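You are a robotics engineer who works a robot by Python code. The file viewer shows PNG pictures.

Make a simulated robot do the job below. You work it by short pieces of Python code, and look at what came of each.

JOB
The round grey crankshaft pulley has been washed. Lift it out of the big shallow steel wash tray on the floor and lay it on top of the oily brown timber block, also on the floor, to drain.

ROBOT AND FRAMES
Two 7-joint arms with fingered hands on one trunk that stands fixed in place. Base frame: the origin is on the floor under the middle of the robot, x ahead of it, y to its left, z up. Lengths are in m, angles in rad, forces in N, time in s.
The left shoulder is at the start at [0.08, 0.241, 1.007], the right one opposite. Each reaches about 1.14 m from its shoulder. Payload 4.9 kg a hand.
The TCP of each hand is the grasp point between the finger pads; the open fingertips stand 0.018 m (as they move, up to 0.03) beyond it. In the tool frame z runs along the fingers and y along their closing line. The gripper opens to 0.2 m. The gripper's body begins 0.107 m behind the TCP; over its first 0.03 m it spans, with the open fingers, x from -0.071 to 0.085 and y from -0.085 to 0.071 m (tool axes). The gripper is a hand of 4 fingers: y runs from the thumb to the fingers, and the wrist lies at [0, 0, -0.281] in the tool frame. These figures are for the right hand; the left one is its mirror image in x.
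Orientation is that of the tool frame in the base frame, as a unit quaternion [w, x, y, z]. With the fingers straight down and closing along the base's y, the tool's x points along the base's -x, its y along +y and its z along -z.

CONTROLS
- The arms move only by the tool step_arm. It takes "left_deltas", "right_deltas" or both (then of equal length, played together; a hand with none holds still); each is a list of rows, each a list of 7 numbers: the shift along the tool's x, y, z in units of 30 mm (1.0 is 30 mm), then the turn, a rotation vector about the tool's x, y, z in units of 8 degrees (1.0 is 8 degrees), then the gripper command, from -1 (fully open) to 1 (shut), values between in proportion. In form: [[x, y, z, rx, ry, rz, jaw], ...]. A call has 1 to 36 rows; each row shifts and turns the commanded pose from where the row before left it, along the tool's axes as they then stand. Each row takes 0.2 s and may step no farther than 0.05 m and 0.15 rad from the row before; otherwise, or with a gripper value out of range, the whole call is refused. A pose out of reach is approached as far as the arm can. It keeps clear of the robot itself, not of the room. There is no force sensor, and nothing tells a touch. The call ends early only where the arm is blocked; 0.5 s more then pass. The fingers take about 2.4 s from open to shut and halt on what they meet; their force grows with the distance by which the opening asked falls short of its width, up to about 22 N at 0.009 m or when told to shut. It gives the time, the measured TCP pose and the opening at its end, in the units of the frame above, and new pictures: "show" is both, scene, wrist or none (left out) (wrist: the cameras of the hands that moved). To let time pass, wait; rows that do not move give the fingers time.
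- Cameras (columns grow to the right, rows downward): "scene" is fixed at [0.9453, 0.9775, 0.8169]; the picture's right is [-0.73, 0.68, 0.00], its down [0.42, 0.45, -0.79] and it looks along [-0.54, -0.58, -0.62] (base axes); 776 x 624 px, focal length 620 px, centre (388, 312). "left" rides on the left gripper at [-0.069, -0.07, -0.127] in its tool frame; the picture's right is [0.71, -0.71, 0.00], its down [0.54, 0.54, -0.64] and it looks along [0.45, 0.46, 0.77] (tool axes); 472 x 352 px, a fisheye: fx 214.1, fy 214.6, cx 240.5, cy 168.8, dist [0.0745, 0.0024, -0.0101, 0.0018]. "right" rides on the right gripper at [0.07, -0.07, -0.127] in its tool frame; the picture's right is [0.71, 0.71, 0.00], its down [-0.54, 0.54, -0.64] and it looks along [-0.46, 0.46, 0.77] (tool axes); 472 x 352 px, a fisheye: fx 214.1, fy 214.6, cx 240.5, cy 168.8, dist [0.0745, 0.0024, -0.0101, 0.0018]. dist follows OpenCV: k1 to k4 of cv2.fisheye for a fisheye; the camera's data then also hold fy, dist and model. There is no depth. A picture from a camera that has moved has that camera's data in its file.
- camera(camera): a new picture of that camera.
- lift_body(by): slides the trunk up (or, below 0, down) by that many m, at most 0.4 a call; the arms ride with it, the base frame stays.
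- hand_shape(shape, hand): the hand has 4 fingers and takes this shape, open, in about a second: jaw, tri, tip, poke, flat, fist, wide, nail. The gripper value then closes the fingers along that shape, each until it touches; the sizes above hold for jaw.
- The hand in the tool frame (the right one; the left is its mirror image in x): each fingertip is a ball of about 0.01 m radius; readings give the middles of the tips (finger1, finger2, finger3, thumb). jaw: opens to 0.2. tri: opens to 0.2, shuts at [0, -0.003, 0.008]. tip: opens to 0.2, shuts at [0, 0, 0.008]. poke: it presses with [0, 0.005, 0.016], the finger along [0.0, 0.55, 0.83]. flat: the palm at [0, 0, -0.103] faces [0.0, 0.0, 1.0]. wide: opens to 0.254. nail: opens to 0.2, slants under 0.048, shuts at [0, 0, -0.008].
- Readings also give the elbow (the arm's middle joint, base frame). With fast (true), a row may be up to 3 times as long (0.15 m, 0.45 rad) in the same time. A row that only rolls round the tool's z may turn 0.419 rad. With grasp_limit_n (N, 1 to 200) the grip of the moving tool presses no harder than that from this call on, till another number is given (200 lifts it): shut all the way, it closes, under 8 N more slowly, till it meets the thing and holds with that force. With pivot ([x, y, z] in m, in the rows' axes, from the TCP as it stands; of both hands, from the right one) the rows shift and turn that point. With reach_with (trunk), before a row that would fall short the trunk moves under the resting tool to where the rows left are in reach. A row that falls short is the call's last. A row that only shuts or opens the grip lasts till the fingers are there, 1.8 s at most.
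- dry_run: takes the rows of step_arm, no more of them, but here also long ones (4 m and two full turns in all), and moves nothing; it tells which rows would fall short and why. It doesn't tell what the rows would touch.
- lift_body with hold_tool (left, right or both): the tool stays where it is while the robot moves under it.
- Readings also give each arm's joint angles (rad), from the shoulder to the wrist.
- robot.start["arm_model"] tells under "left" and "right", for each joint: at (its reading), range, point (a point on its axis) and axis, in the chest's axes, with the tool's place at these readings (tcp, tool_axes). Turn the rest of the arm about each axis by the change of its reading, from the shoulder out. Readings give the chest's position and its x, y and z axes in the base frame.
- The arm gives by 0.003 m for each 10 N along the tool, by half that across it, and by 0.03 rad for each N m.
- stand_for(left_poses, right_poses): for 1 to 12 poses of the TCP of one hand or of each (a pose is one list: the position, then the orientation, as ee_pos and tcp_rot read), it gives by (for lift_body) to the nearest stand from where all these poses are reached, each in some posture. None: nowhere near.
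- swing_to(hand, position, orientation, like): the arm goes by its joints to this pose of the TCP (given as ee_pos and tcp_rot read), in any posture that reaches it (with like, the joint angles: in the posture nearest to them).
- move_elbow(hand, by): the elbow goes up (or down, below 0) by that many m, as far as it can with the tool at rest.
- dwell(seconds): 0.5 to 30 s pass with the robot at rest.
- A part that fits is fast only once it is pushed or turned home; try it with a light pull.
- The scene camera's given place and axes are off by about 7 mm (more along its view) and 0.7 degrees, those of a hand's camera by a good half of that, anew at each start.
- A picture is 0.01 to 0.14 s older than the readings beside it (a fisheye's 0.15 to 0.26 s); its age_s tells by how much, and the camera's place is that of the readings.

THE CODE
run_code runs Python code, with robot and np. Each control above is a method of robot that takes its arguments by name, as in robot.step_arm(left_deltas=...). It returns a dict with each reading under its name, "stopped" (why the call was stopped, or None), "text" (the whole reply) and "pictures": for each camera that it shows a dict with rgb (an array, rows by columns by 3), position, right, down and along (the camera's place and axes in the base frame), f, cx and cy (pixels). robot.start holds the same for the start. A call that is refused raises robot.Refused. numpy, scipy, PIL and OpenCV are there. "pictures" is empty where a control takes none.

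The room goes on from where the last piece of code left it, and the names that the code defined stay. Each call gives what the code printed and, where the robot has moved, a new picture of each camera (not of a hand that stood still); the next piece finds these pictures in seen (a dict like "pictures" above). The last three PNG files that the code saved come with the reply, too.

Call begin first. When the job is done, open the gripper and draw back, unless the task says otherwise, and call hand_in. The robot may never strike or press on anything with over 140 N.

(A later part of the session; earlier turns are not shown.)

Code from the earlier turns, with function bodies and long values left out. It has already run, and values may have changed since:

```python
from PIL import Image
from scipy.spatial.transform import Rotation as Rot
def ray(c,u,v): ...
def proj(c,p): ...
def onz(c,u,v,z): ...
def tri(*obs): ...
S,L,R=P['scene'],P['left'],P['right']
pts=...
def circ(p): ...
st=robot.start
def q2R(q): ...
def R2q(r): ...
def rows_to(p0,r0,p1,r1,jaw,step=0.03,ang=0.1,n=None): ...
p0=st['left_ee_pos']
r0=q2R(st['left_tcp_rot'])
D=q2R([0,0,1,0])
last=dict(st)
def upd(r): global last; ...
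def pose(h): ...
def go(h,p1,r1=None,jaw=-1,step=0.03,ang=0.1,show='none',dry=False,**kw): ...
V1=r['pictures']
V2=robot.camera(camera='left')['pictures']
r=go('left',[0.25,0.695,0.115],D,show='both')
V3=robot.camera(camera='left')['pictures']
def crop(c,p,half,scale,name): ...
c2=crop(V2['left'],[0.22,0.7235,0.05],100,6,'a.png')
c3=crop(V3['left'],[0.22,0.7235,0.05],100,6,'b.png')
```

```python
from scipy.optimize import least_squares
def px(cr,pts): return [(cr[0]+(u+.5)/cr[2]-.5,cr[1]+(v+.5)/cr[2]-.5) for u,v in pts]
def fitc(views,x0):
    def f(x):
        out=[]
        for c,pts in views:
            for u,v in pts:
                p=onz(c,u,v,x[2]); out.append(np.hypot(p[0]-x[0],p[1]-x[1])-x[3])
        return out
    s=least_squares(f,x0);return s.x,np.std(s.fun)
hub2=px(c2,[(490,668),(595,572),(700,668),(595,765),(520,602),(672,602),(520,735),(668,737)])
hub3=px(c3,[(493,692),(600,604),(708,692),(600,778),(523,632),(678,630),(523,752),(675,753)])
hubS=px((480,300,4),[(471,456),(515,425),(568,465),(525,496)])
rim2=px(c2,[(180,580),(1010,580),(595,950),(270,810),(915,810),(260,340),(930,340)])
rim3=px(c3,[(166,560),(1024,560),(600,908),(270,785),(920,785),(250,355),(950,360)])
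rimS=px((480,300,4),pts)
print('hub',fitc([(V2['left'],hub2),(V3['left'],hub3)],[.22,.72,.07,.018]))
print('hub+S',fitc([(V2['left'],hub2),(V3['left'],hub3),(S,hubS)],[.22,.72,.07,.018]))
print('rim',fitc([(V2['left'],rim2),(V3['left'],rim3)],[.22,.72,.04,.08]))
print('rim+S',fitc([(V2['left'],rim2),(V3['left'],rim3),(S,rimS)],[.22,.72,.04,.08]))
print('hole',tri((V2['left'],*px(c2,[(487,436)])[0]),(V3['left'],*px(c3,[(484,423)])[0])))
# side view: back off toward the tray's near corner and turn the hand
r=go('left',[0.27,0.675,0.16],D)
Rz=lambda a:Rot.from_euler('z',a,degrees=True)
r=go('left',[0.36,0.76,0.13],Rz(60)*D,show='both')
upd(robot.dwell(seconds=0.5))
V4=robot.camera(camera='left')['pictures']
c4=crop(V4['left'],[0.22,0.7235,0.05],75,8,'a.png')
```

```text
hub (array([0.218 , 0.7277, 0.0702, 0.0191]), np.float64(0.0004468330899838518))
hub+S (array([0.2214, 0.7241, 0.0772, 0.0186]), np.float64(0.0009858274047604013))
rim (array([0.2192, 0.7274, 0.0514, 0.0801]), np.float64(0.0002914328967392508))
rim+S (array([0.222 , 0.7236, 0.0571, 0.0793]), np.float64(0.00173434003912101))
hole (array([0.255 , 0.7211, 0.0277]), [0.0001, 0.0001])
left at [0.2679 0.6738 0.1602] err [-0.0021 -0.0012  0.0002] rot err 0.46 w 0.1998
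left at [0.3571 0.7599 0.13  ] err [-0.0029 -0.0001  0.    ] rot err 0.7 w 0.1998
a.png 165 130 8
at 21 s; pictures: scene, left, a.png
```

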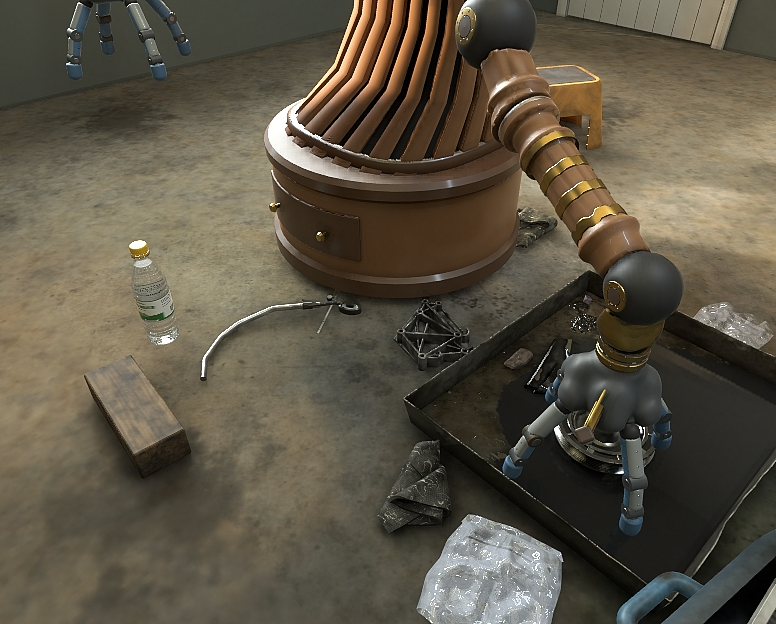

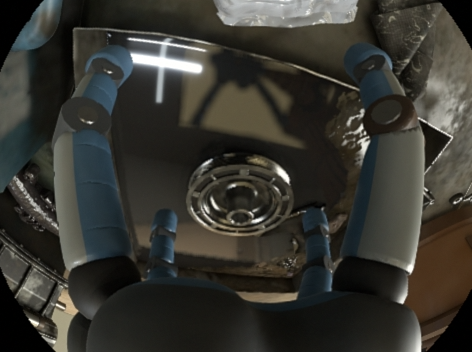

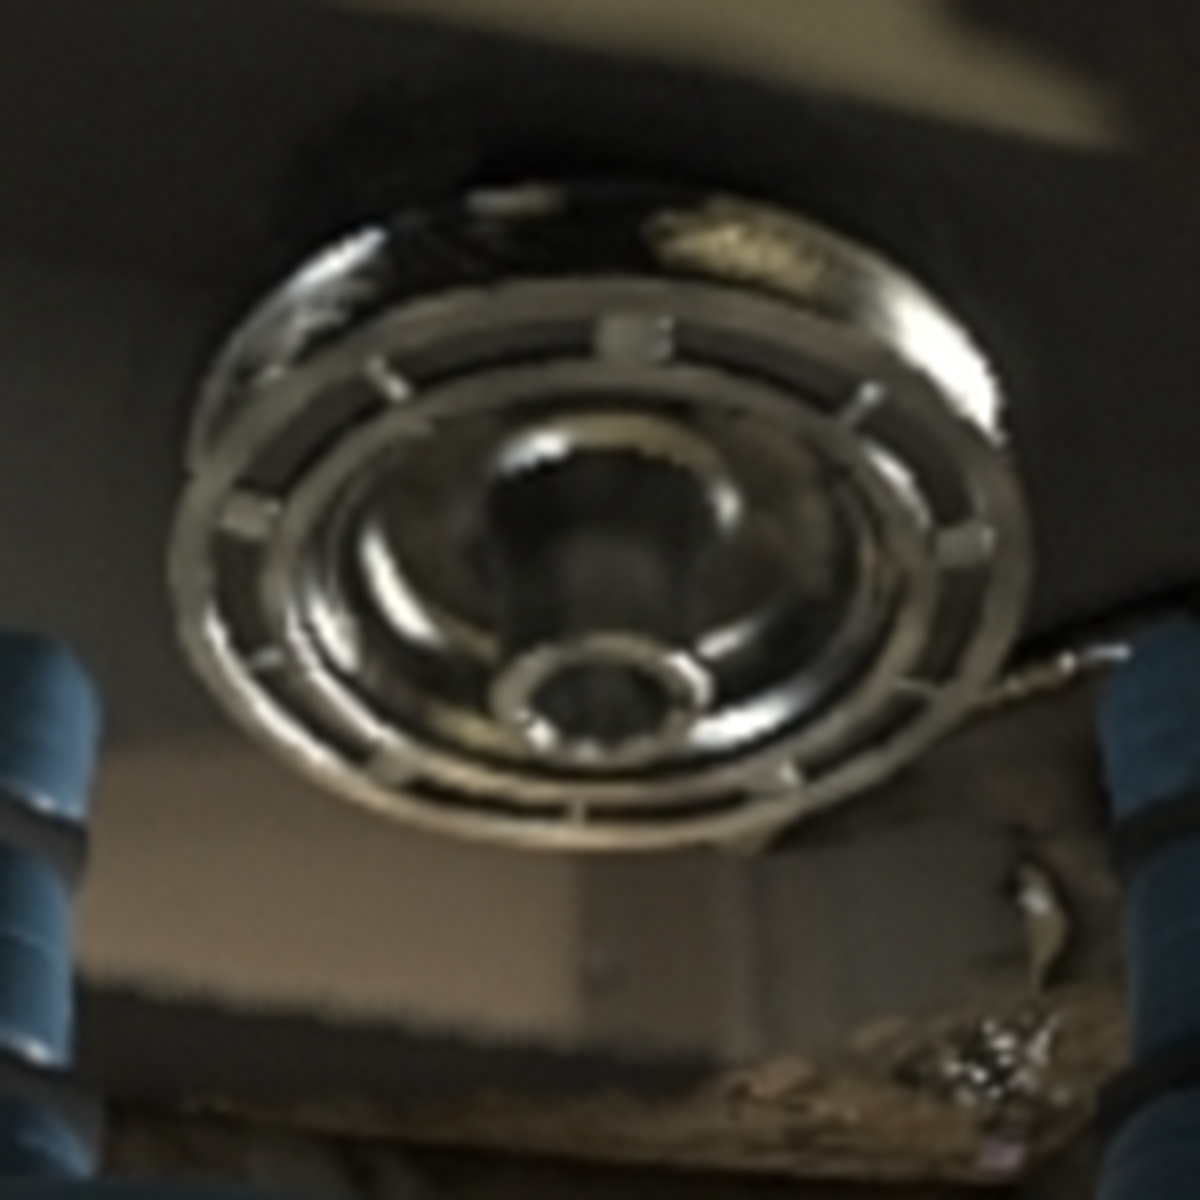

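```python
hub4=px(c4,[(490,697),(600,633),(712,693),(600,767),(523,652),(678,650),(523,745),(680,742)])
rim4=px(c4,[(167,560),(1032,560),(600,278),(600,852),(270,375),(900,350),(270,755),(930,745)])
hv=[(V2['left'],hub2),(V3['left'],hub3),(V4['left'],hub4)]
rv=[(V2['left'],rim2),(V3['left'],rim3),(V4['left'],rim4)]
print('hub',fitc(hv,[.22,.72,.07,.018]))
rimfit=fitc(rv,[.22,.72,.04,.08]);print('rim',rimfit)
print('rim lower edge',[(z,np.linalg.norm(onz(V4['left'],*px(c4,[(600,180)])[0],z)[:2]-rimfit[0][:2])) for z in (0.01,0.015,0.02,0.025,0.03)])
# lean needed at the block
sh=np.array([0.080,0.239,0.9835])
def lean(tcp,th,spin=0,az=None):
    d=np.array(tcp[:2])-sh[:2]
    a=np.degrees(np.arctan2(d[1],d[0])) if az is None else az
    return Rz(a)*Rot.from_euler('y',-th,degrees=True)*Rz(spin)*D
for tcp in ([0.76,0.16,0.115],[0.75,0.17,0.115],[0.76,0.16,0.09]):
    for th in (5,10,13,16,20):
        rr=lean(tcp,th); w=np.array(tcp)-0.281*rr.apply([0,0,1])
        print(tcp,th,round(np.linalg.norm(w-sh),4),go('left',tcp,rr,dry=True,step=0.06).split('\n')[0][:150])
```

```text
hub (array([0.2197, 0.726 , 0.0729, 0.019 ]), np.float64(0.0007690180518190582))
rim (array([0.2206, 0.7259, 0.054 , 0.0792]), np.float64(0.0005261537048148698))
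rim lower edge [(0.01, np.float64(0.06599508227162129)), (0.015, np.float64(0.06956102295833362)), (0.02, np.float64(0.07312705384532889)), (0.025, np.float64(0.07669316235037851)), (0.03, np.float64(0.08025933812723272))]
[0.76, 0.16, 0.115] 5 0.8844 left hand would fall short: row 13 (row 13: the arm is stretched; short by 0.048 m and 0.087 rad; no clear posture reaches the last pose from here; wi
[0.76, 0.16, 0.115] 10 0.8686 left hand would fall short: row 13 (row 13: the arm is stretched; short by 0.012 m and 0.017 rad; no clear posture reaches the last pose from here; wi
[0.76, 0.16, 0.115] 13 0.8601 every row is in reach
[0.76, 0.16, 0.115] 16 0.8524 every row is in reach
[0.76, 0.16, 0.115] 20 0.8436 every row is in reach
[0.75, 0.17, 0.115] 5 0.8762 left hand would fall short: row 12 (row 12: the arm is stretched; short by 0.029 m and 0.052 rad; no clear posture reaches the last pose from here; wi
[0.75, 0.17, 0.115] 10 0.8605 every row is in reach
[0.75, 0.17, 0.115] 13 0.8522 every row is in reach
[0.75, 0.17, 0.115] 16 0.8446 every row is in reach
[0.75, 0.17, 0.115] 20 0.8359 every row is in reach
[0.76, 0.16, 0.09] 5 0.9012 left hand would fall short: row 12, 13 (row 12: the arm is stretched; short by 0.027 m and 0.052 rad; no clear posture reaches the last pose from here
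[0.76, 0.16, 0.09] 10 0.8858 left hand would fall short: row 13 (row 13: the arm is stretched; short by 0.053 m and 0.087 rad; no clear posture reaches the last pose from here; wi
[0.76, 0.16, 0.09] 13 0.8776 left hand would fall short: row 13 (row 13: the arm is stretched; short by 0.028 m and 0.052 rad; no clear posture reaches the last pose from here; wi
[0.76, 0.16, 0.09] 16 0.8702 left hand would fall short: row 13 (row 13: the arm is stretched; short by 0.015 m and 0.017 rad; no clear posture reaches the last pose from here; wi
[0.76, 0.16, 0.09] 20 0.8617 every row is in reach
at 21 s; pictures: scene
```

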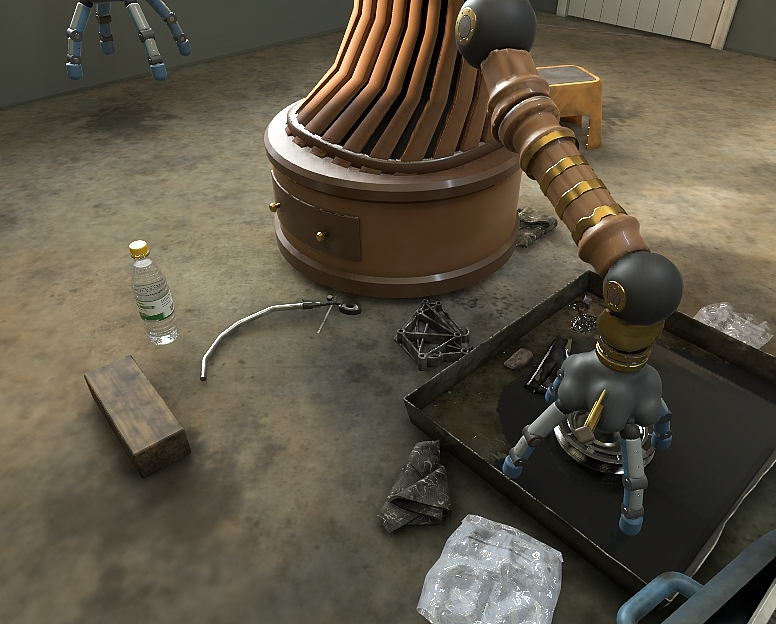

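```python
hubc=np.array([0.220,0.726])
TH=12; SP=-45
Rg=lean([*hubc,0],TH,SP)
print(Rg.as_matrix())
print(go('left',[*hubc,0.15],Rg,dry=True))
go('left',[0.33,0.75,0.17])
go('left',[*hubc,0.15],Rg)
r=upd(robot.step_arm(left_deltas=[[0,0,0,0,0,0,0.42]]*2,show='both'))
upd(robot.dwell(seconds=0.8))
print(last['text'])
Sx=robot.camera(camera='scene')['pictures']['scene']
crop(Sx,[*hubc,0.14],110,5,'a.png')
V5=robot.camera(camera='left')['pictures']
Image.fromarray(V5['left']['rgb']).resize((1416,1056),Image.LANCZOS).save('b.png')
```

```text
[[-0.8707 -0.4885  0.0574]
 [-0.4694  0.8601  0.1998]
 [-0.147   0.147  -0.9781]]
every row is in reach
left fingertips at the last pose, as now bent (base frame): [[0.319, 0.779, 0.158], [0.169, 0.821, 0.159], [0.128, 0.675, 0.127], [0.278, 0.633, 0.126]]
left at [0.3347 0.7507 0.1712] err [0.0047 0.0007 0.0012] rot err 0.13 w 0.1998
left at [0.2188 0.7247 0.1504] err [-0.0012 -0.0013  0.0004] rot err 0.47 w 0.1998
time_s: 27.0
left_ee_pos: [0.2176, 0.7254, 0.1503]
left_tcp_rot: [0.049, -0.249, 0.963, 0.089]
left_gripper_width: 0.0587
left_shape: jaw
left_fingertips: [[-0.039, 0.0006, 0.0072], [0.0, 0.0394, 0.0078], [0.0388, -0.0001, 0.0082], [-0.0005, -0.0385, 0.008]]
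left_joint angles: [0.798, 0.014, 0.504, 1.389, -0.009, -1.196, 0.777]
left_elbow: [0.0968, 0.2844, 0.5358]
right_ee_pos: [0.4503, -0.2809, 0.4565]
right_tcp_rot: [0.001, 0.0, 1.0, 0.001]
right_gripper_width: 0.1996
right_shape: jaw
right_fingertips: [[0.1095, 0.0, 0.008], [0.0004, 0.1091, 0.0083], [-0.1092, 0.0004, 0.008], [0.0003, -0.11, 0.0073]]
right_joint angles: [1.243, 1.293, -2.093, 2.258, 1.014, -1.37, -0.422]
right_elbow: [0.2535, -0.6296, 0.8407]
trunk travel left (down, up): [0.0, 0.84]
chest position: [0.0028, -0.0008, 0.9824]
chest axes: [[1.0, 0.0, -0.0022], [0.0, 1.0, 0.0001], [0.0022, -0.0001, 1.0]]
a.png 510 277 5
at 27 s; pictures: scene, left, a.png, b.png
```

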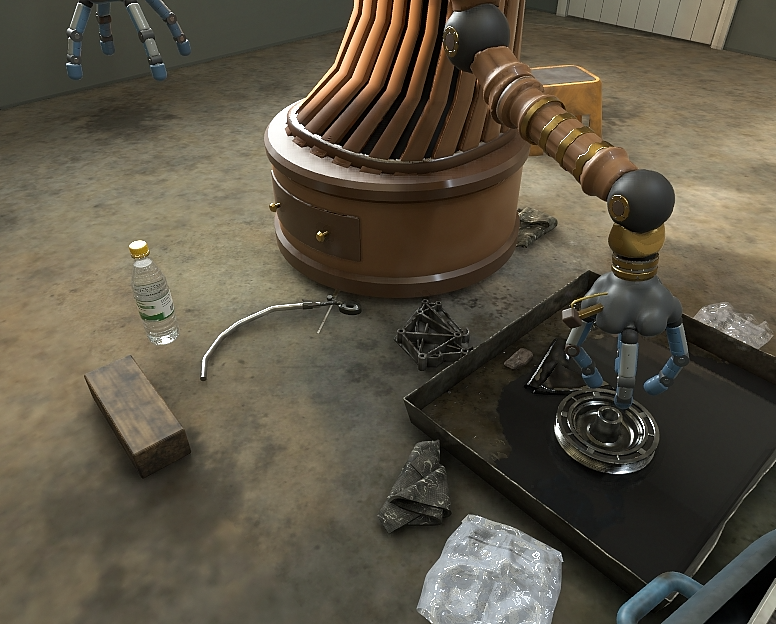

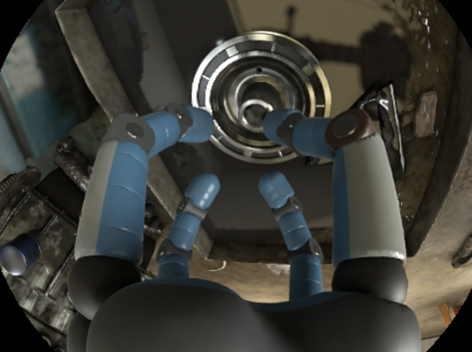

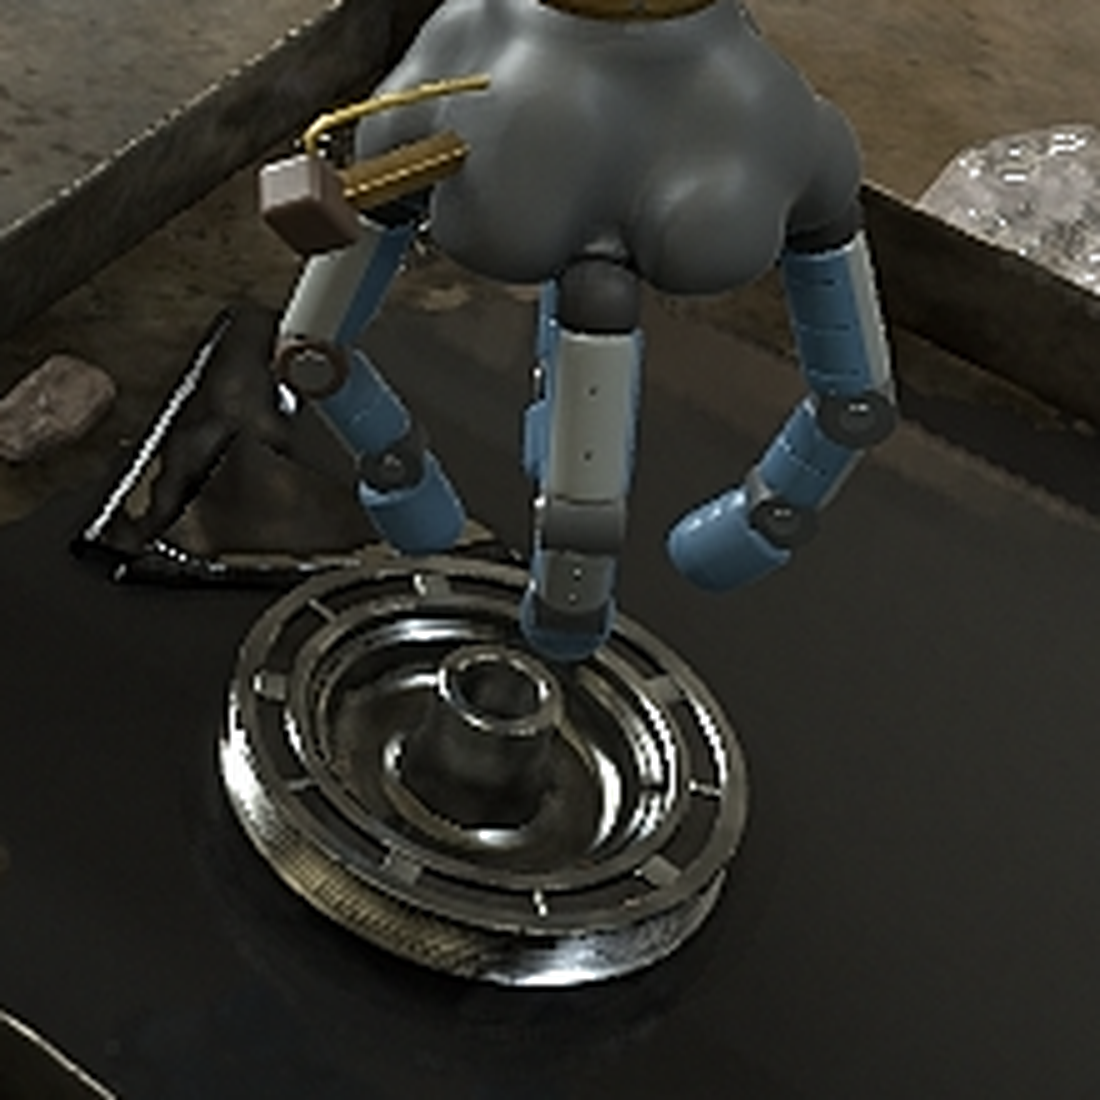

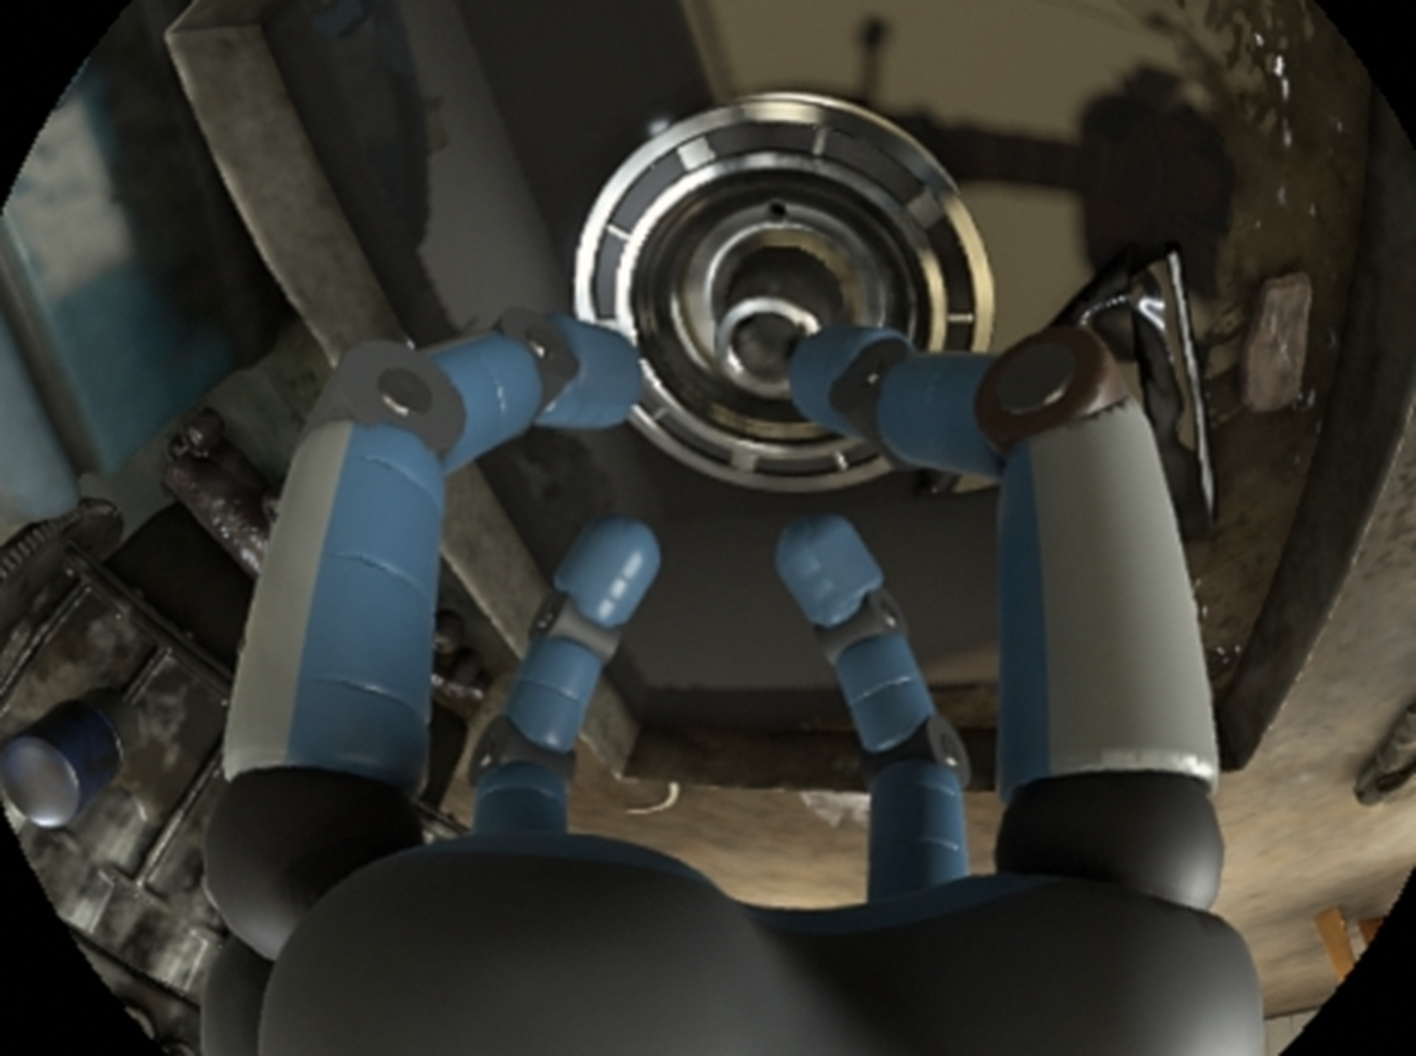

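```python
def tcp_for(tipc,R): return np.array(tipc)-R.apply([0,0,0.008])
def tips(h='left'):
    p,r=pose(h); return p+r.apply(np.array(last[h+'_fingertips']))
go('left',tcp_for([*hubc,0.088],Rg),Rg,jaw=0.46,step=0.015)
upd(robot.dwell(seconds=0.8))
print(tips(),tips().mean(0))
V6=robot.camera(camera='left')['pictures']
from PIL import ImageDraw
def overlay(c,centre,half,scale,name,circles=(),pts=()):
    u,v=proj(c,centre);x0,y0=int(u-half),int(v-half)
    im=Image.fromarray(c['rgb']).crop((x0,y0,x0+2*half,y0+2*half)).resize((2*half*scale,)*2,Image.LANCZOS)
    d=ImageDraw.Draw(im)
    T=lambda q:(np.array(q)-[x0,y0]+.5)*scale-.5
    for (x,y,z,r) in circles:
        for a in np.linspace(0,2*np.pi,48,endpoint=False):
            q=T(proj(c,[x+r*np.cos(a),y+r*np.sin(a),z]));d.ellipse([*(q-2),*(q+2)],fill='red')
    for p in pts:
        q=T(proj(c,p));d.ellipse([*(q-4),*(q+4)],fill='lime')
    im.save(name);print(name,x0,y0,scale);return x0,y0,scale
c6=overlay(V6['left'],[*hubc,0.06],100,6,'a.png',[(*hubc,0.073,0.019),(*hubc,0.054,0.0795)],tips())
Sx=robot.camera(camera='scene')['pictures']['scene']
overlay(Sx,[*hubc,0.07],75,7,'b.png',[(*hubc,0.073,0.019),(*hubc,0.054,0.0795)],tips())
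```

```text
left at [0.2192 0.725  0.0933] err [-0.0003  0.0006 -0.0025] rot err 0.27 w 0.0519
[[0.2526 0.7434 0.0913]
 [0.2017 0.7587 0.0909]
 [0.1873 0.7099 0.0798]
 [0.2375 0.695  0.0792]] [0.2198 0.7267 0.0853]
a.png 146 36 6
b.png 535 343 7
at 29 s; pictures: scene, left, a.png, b.png
```

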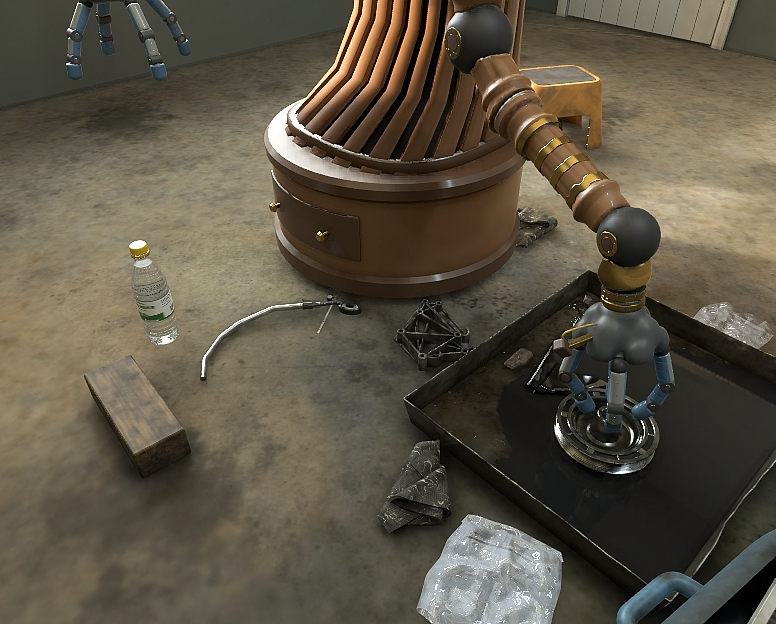

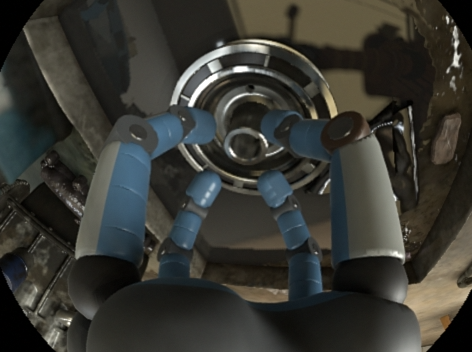

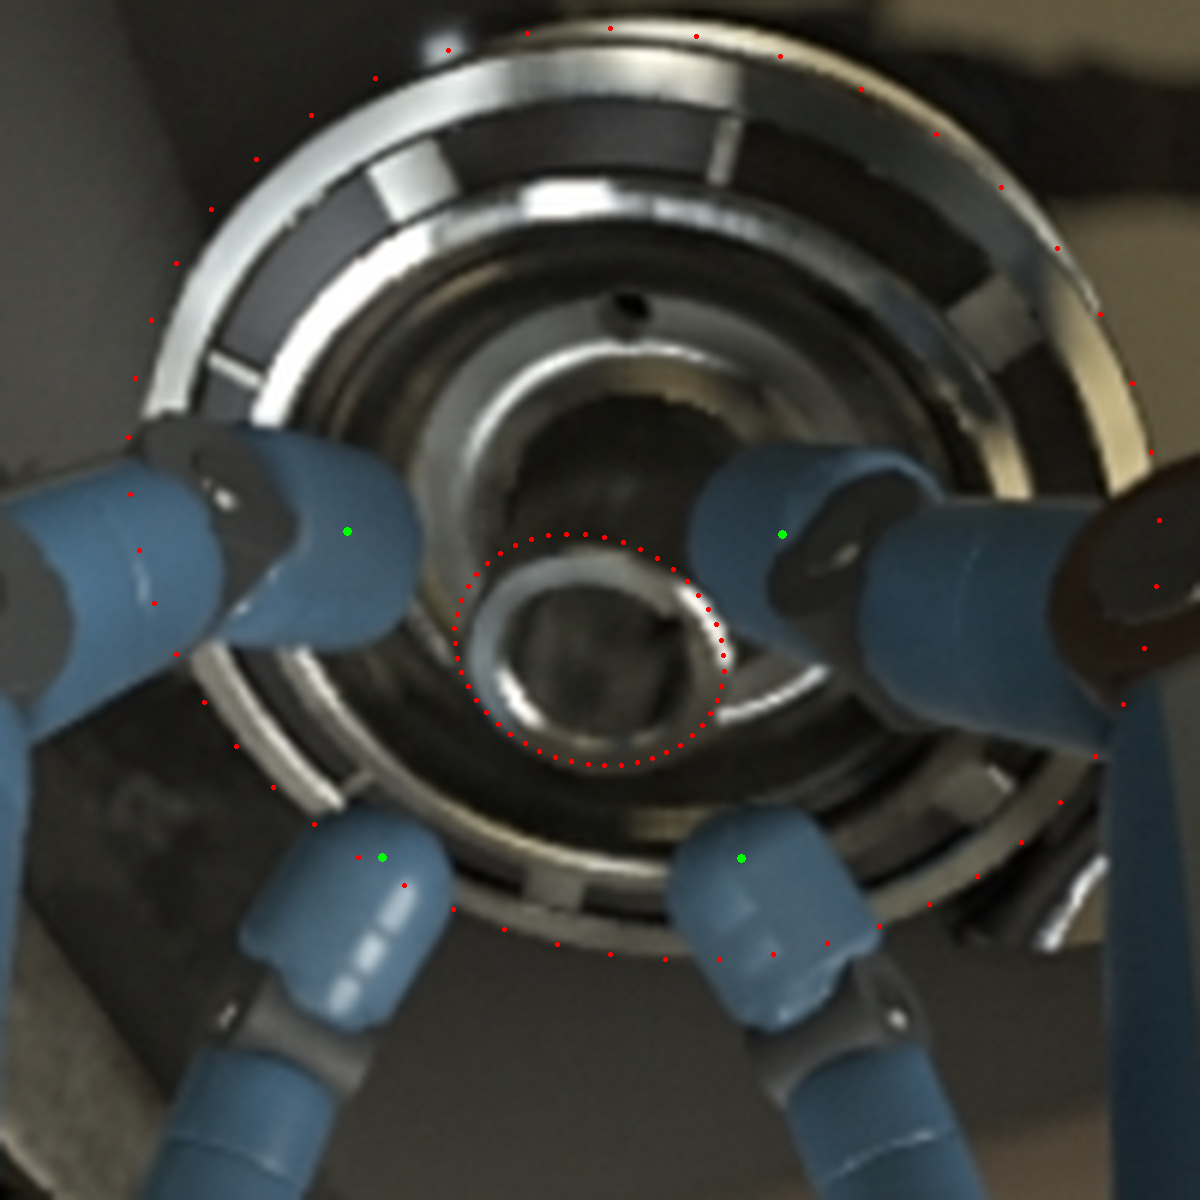

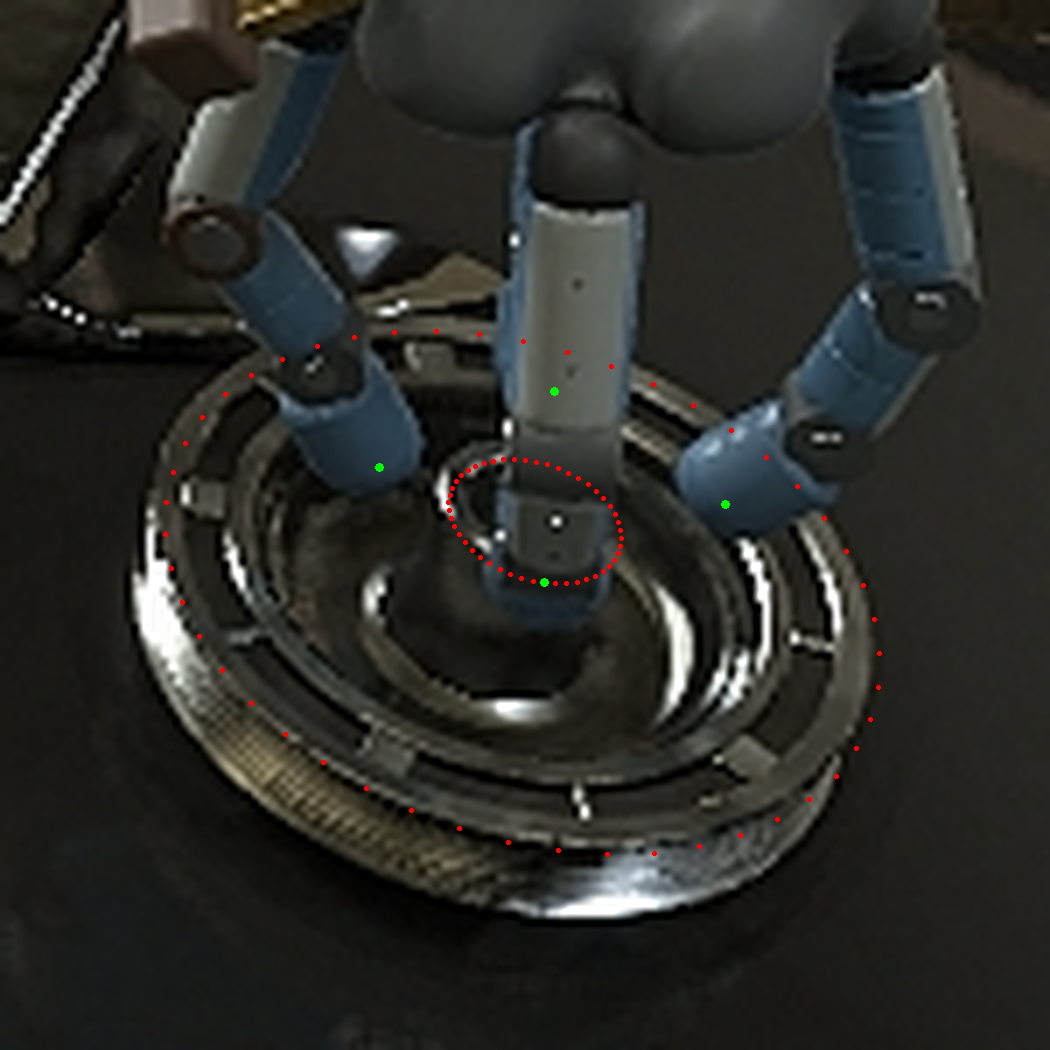

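```python
hubc=np.array([0.2192,0.7245])
go('left',tcp_for([*hubc,0.062],Rg),Rg,jaw=0.47,step=0.007)
upd(robot.dwell(seconds=0.5))
print(tips(),tips().mean(0))
V7=robot.camera(camera='left')['pictures']
overlay(V7['left'],[*hubc,0.06],110,5,'a.png',[(*hubc,0.073,0.019),(*hubc,0.054,0.0795)],tips())
Sx=robot.camera(camera='scene')['pictures']['scene']
overlay(Sx,[*hubc,0.07],75,7,'b.png')
```

```text
left at [0.22   0.723  0.0725] err [0.0013 0.0001 0.0027] rot err 0.28 w 0.0515
[[0.2532 0.7415 0.0706]
 [0.2023 0.7566 0.0699]
 [0.1882 0.7073 0.059 ]
 [0.2382 0.6934 0.0586]] [0.2205 0.7247 0.0645]
a.png 132 43 5
b.png 535 342 7
at 31 s; pictures: scene, left, a.png, b.png
```

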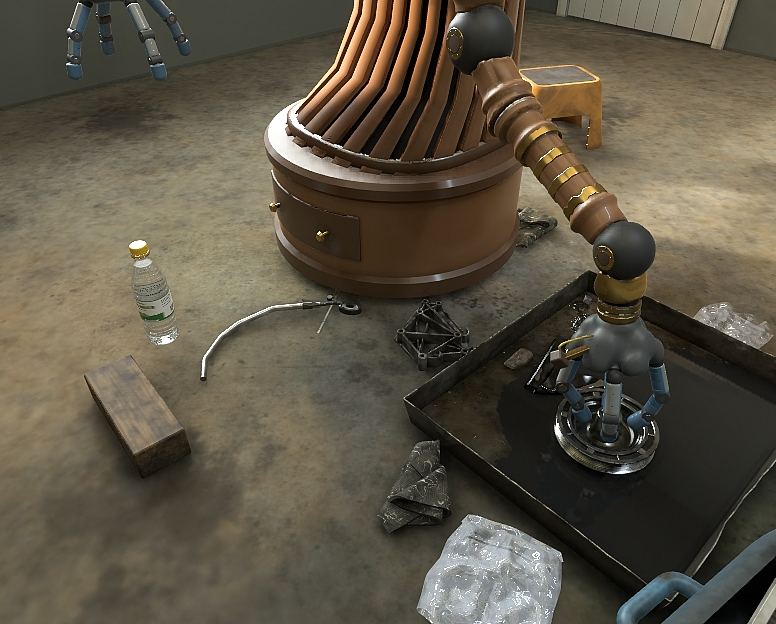

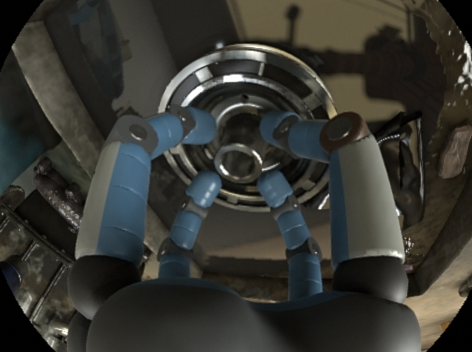

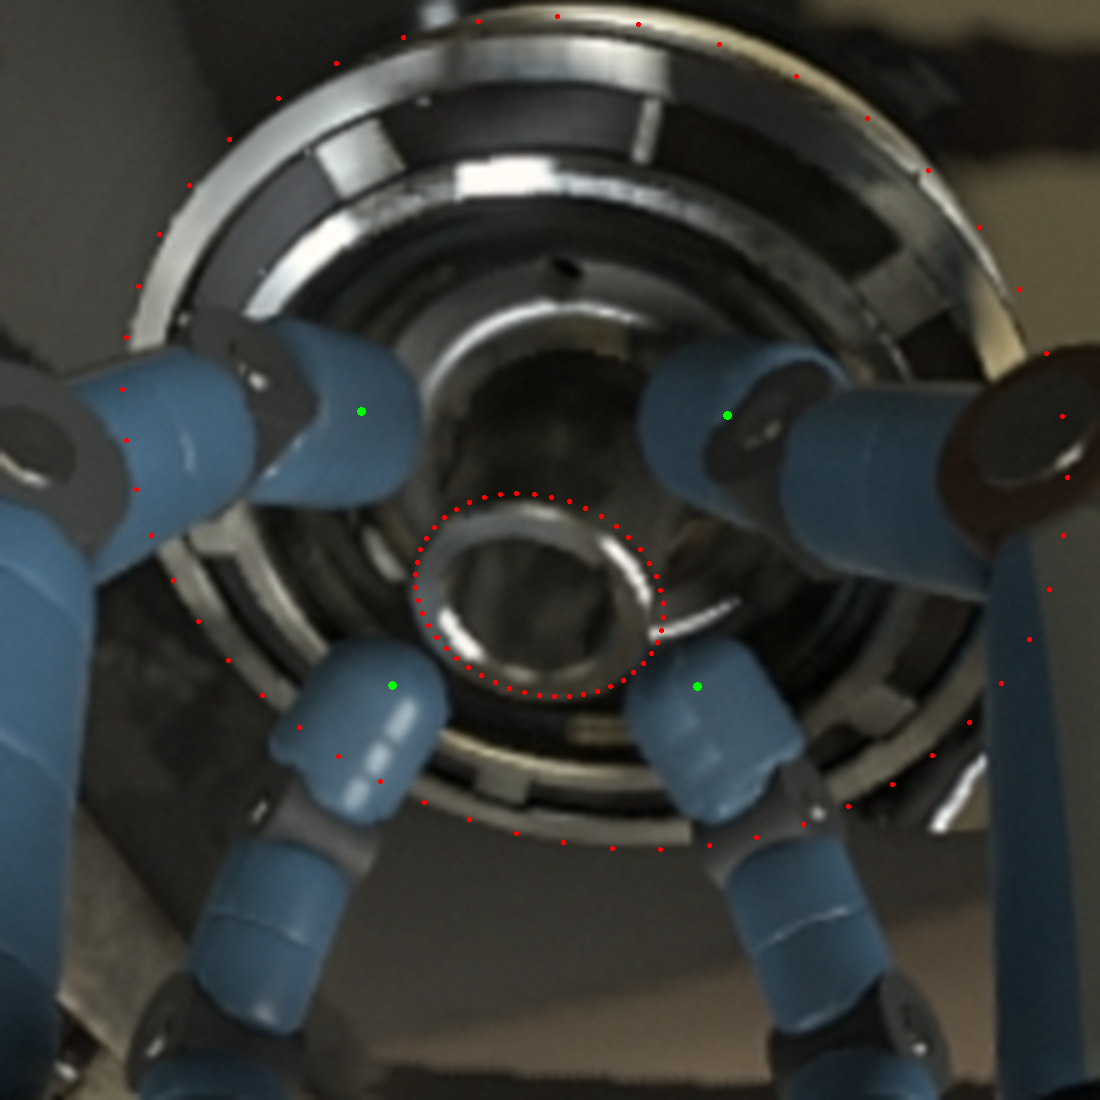

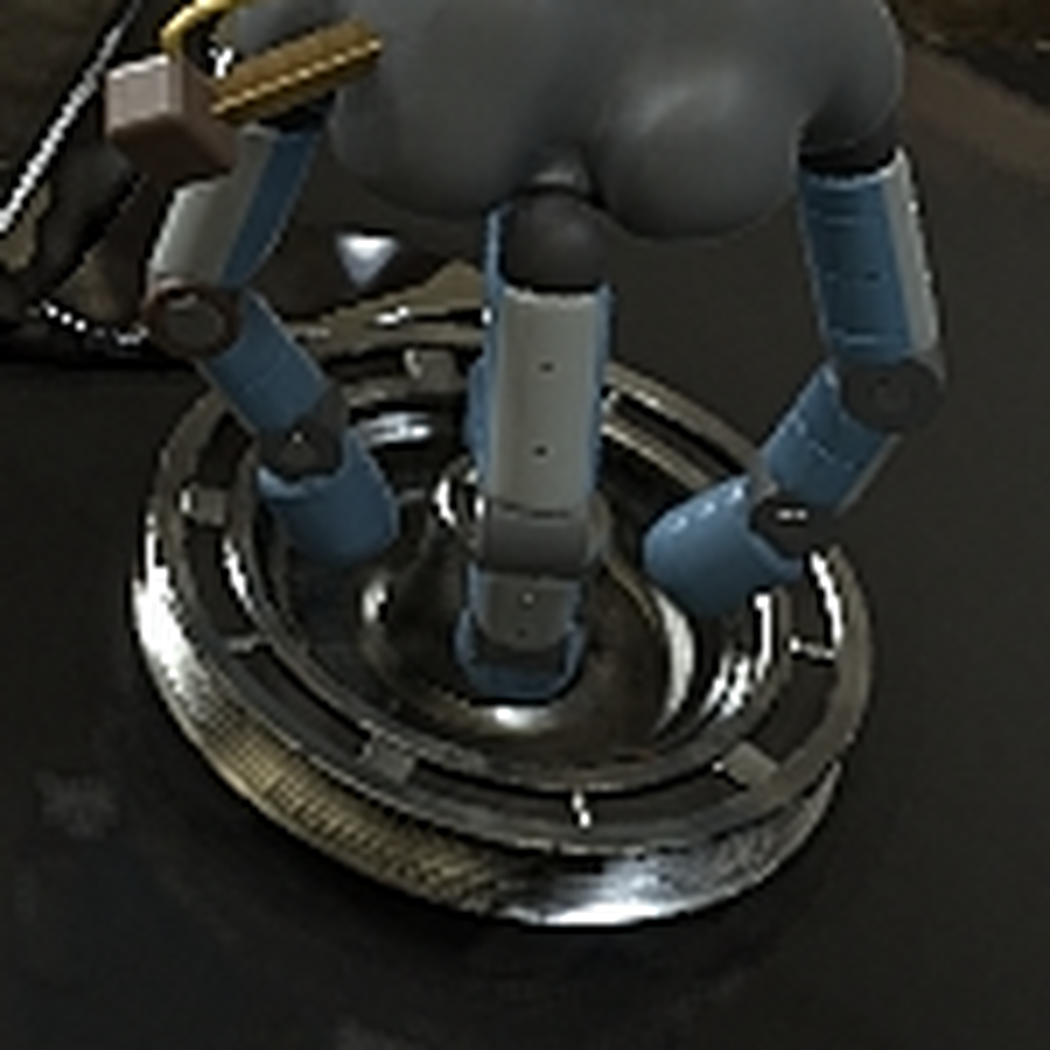

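```python
p,_=pose('left')
go('left',p+[-0.0008,0,-0.009],None,jaw=0.53,step=0.003)
print(tips(),tips().mean(0))
r=upd(robot.step_arm(left_deltas=[[0,0,0,0,0,0,0.6],[0,0,0,0,0,0,1.0]]))
upd(robot.dwell(seconds=1.0))
print(last['left_gripper_width'],last['left_fingertips'],pose('left')[0])
print(tips(),tips().mean(0))
G0=robot.camera(camera='left')['pictures']['left'];G0pose=pose('left')
overlay(G0,[*hubc,0.06],110,5,'a.png',[(*hubc,0.073,0.019),(*hubc,0.054,0.0795)],tips())
Sx=robot.camera(camera='scene')['pictures']['scene']
overlay(Sx,[*hubc,0.07],75,7,'b.png')
```

```text
left at [0.2187 0.7211 0.0619] err [-0.0006 -0.0017 -0.0016] rot err 0.0 w 0.0456
[[0.248  0.7387 0.0587]
 [0.203  0.7518 0.0586]
 [0.1902 0.7067 0.0494]
 [0.2352 0.6949 0.0489]] [0.2191 0.723  0.0539]
0.041 [[-0.0265, 0.0006, 0.0056], [-0.0003, 0.0258, 0.0065], [0.0249, 0.0011, 0.0051], [0.0008, -0.0257, 0.0054]] [0.2189 0.7229 0.0606]
[[0.242  0.737  0.0592]
 [0.2069 0.7465 0.0579]
 [0.197  0.7131 0.052 ]
 [0.2311 0.7015 0.0516]] [0.2193 0.7245 0.0552]
a.png 127 48 5
b.png 535 342 7
at 35 s; pictures: scene, left, a.png, b.png
```

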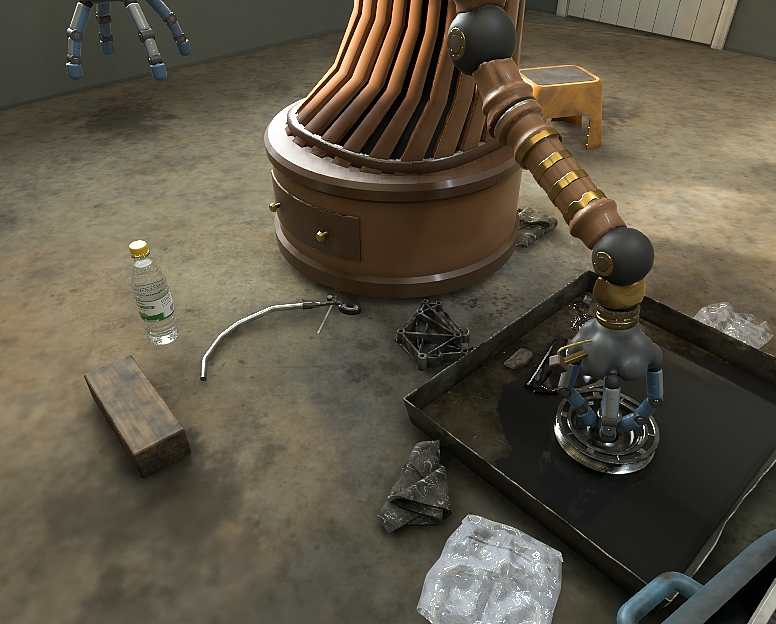

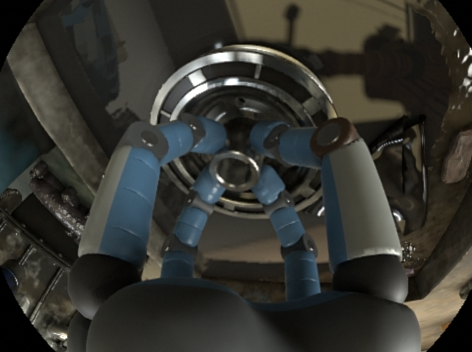

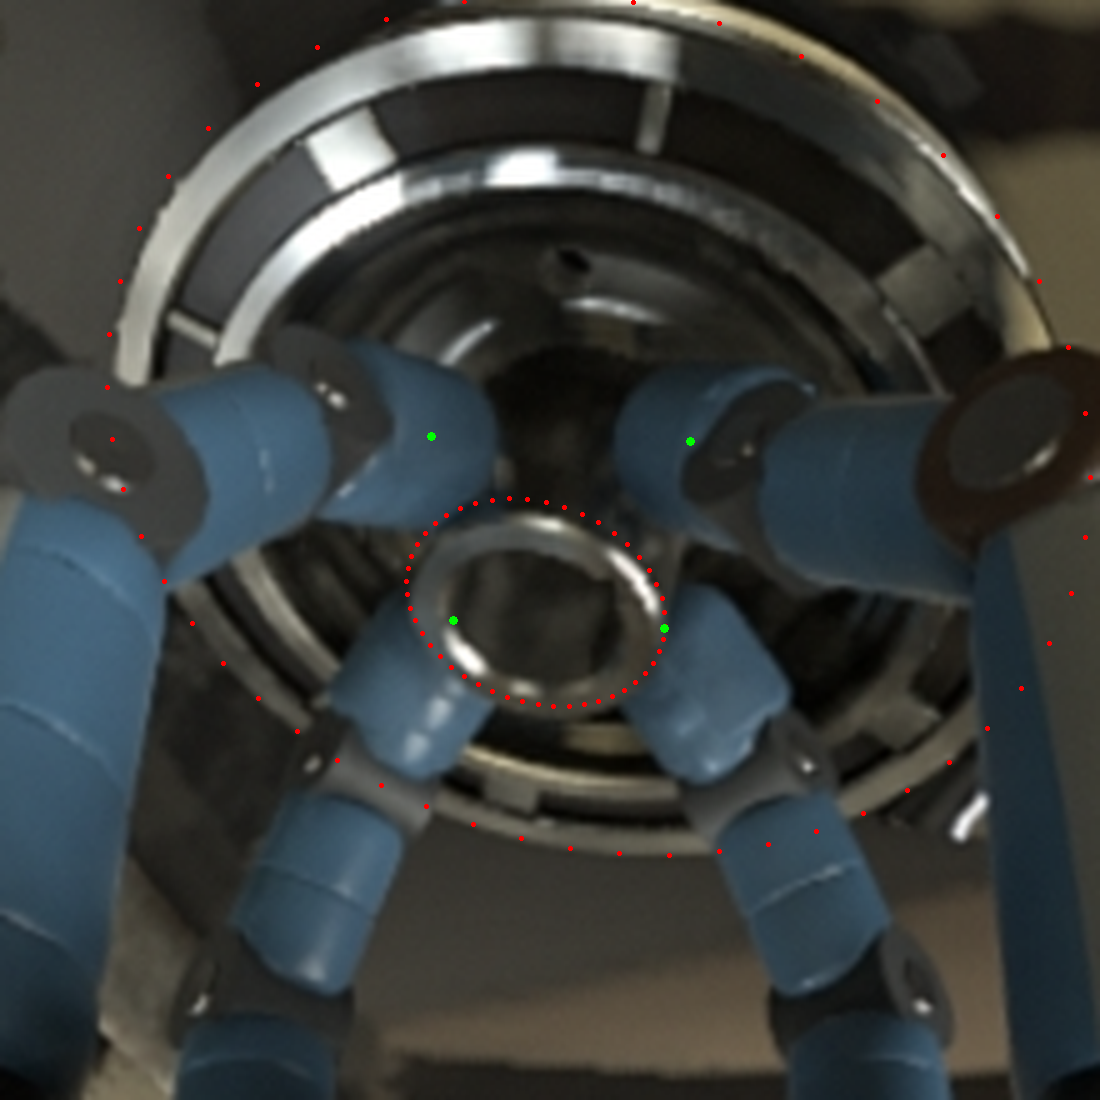

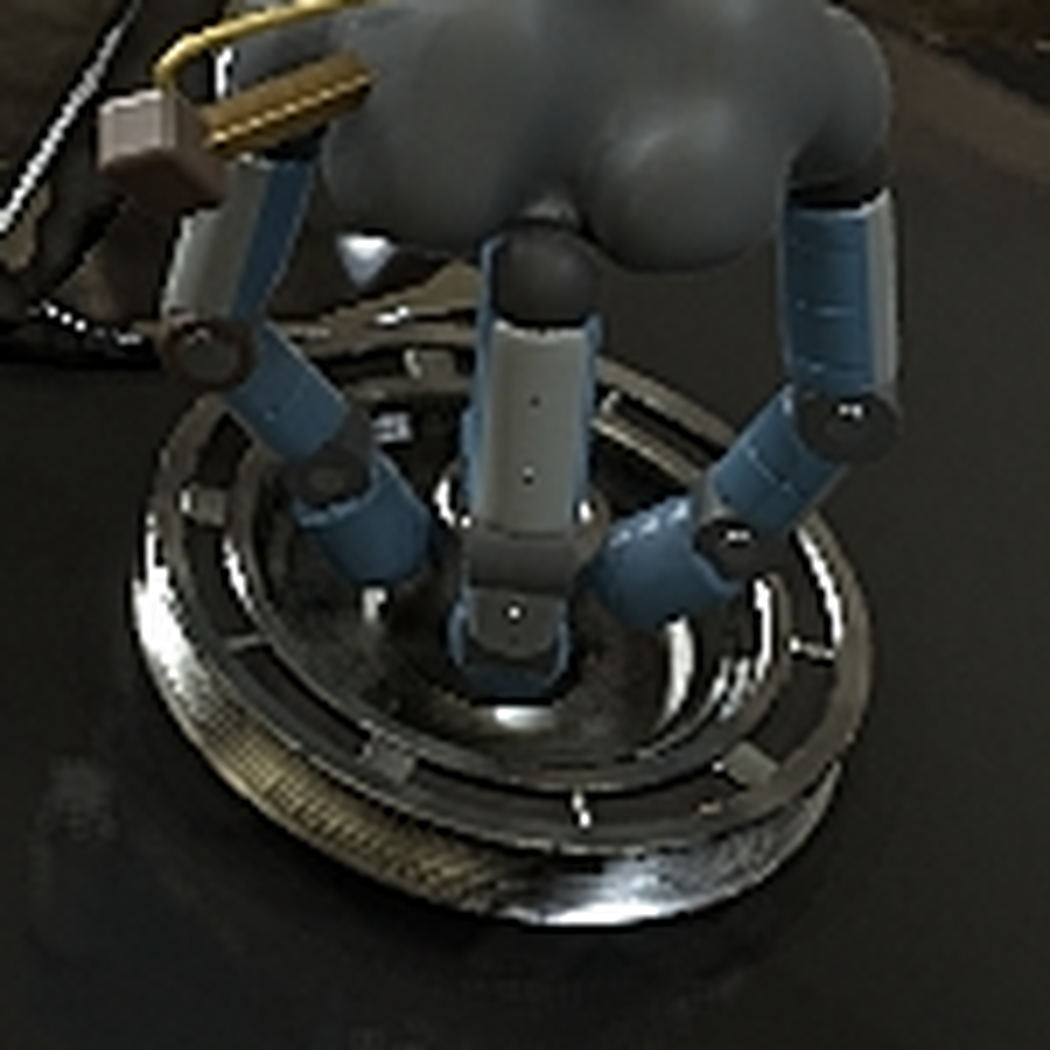

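```python
p,_=pose('left')
go('left',p+[0,0,0.025],None,jaw=1,step=0.003)
upd(robot.dwell(seconds=0.6))
G1=robot.camera(camera='left')['pictures']['left']
print(last['left_gripper_width'],last['left_fingertips'],pose('left')[0])
upd(robot.dwell(seconds=3))
G2=robot.camera(camera='left')['pictures']['left']
print(last['left_gripper_width'],last['left_fingertips'],pose('left')[0])
def strip(cs,name,box=(130,25,350,235),s=3):
    ims=[np.array(Image.fromarray(c['rgb']).crop(box).resize(((box[2]-box[0])*s,(box[3]-box[1])*s),Image.LANCZOS)) for c in cs]
    Image.fromarray(np.hstack(ims)).save(name)
strip([G0,G1,G2],'a.png')
Sx=robot.camera(camera='scene')['pictures']['scene']
overlay(Sx,[*hubc,0.07],75,7,'b.png')
```

```text
left at [0.2197 0.723  0.0887] err [0.0008 0.0001 0.0031] rot err 0.59 w 0.0202
0.003 [[-0.0123, 0.001, 0.0103], [0.0001, 0.0161, 0.0075], [0.0141, -0.0004, 0.0089], [-0.0001, -0.0111, 0.0085]] [0.2186 0.7221 0.0891]
0.0024 [[-0.0092, -0.0013, 0.0087], [0.001, 0.0071, 0.0065], [0.0114, -0.0019, 0.0068], [-0.0001, -0.0111, 0.0085]] [0.2184 0.7219 0.0895]
b.png 535 342 7
at 41 s; pictures: scene, left, a.png, b.png
```

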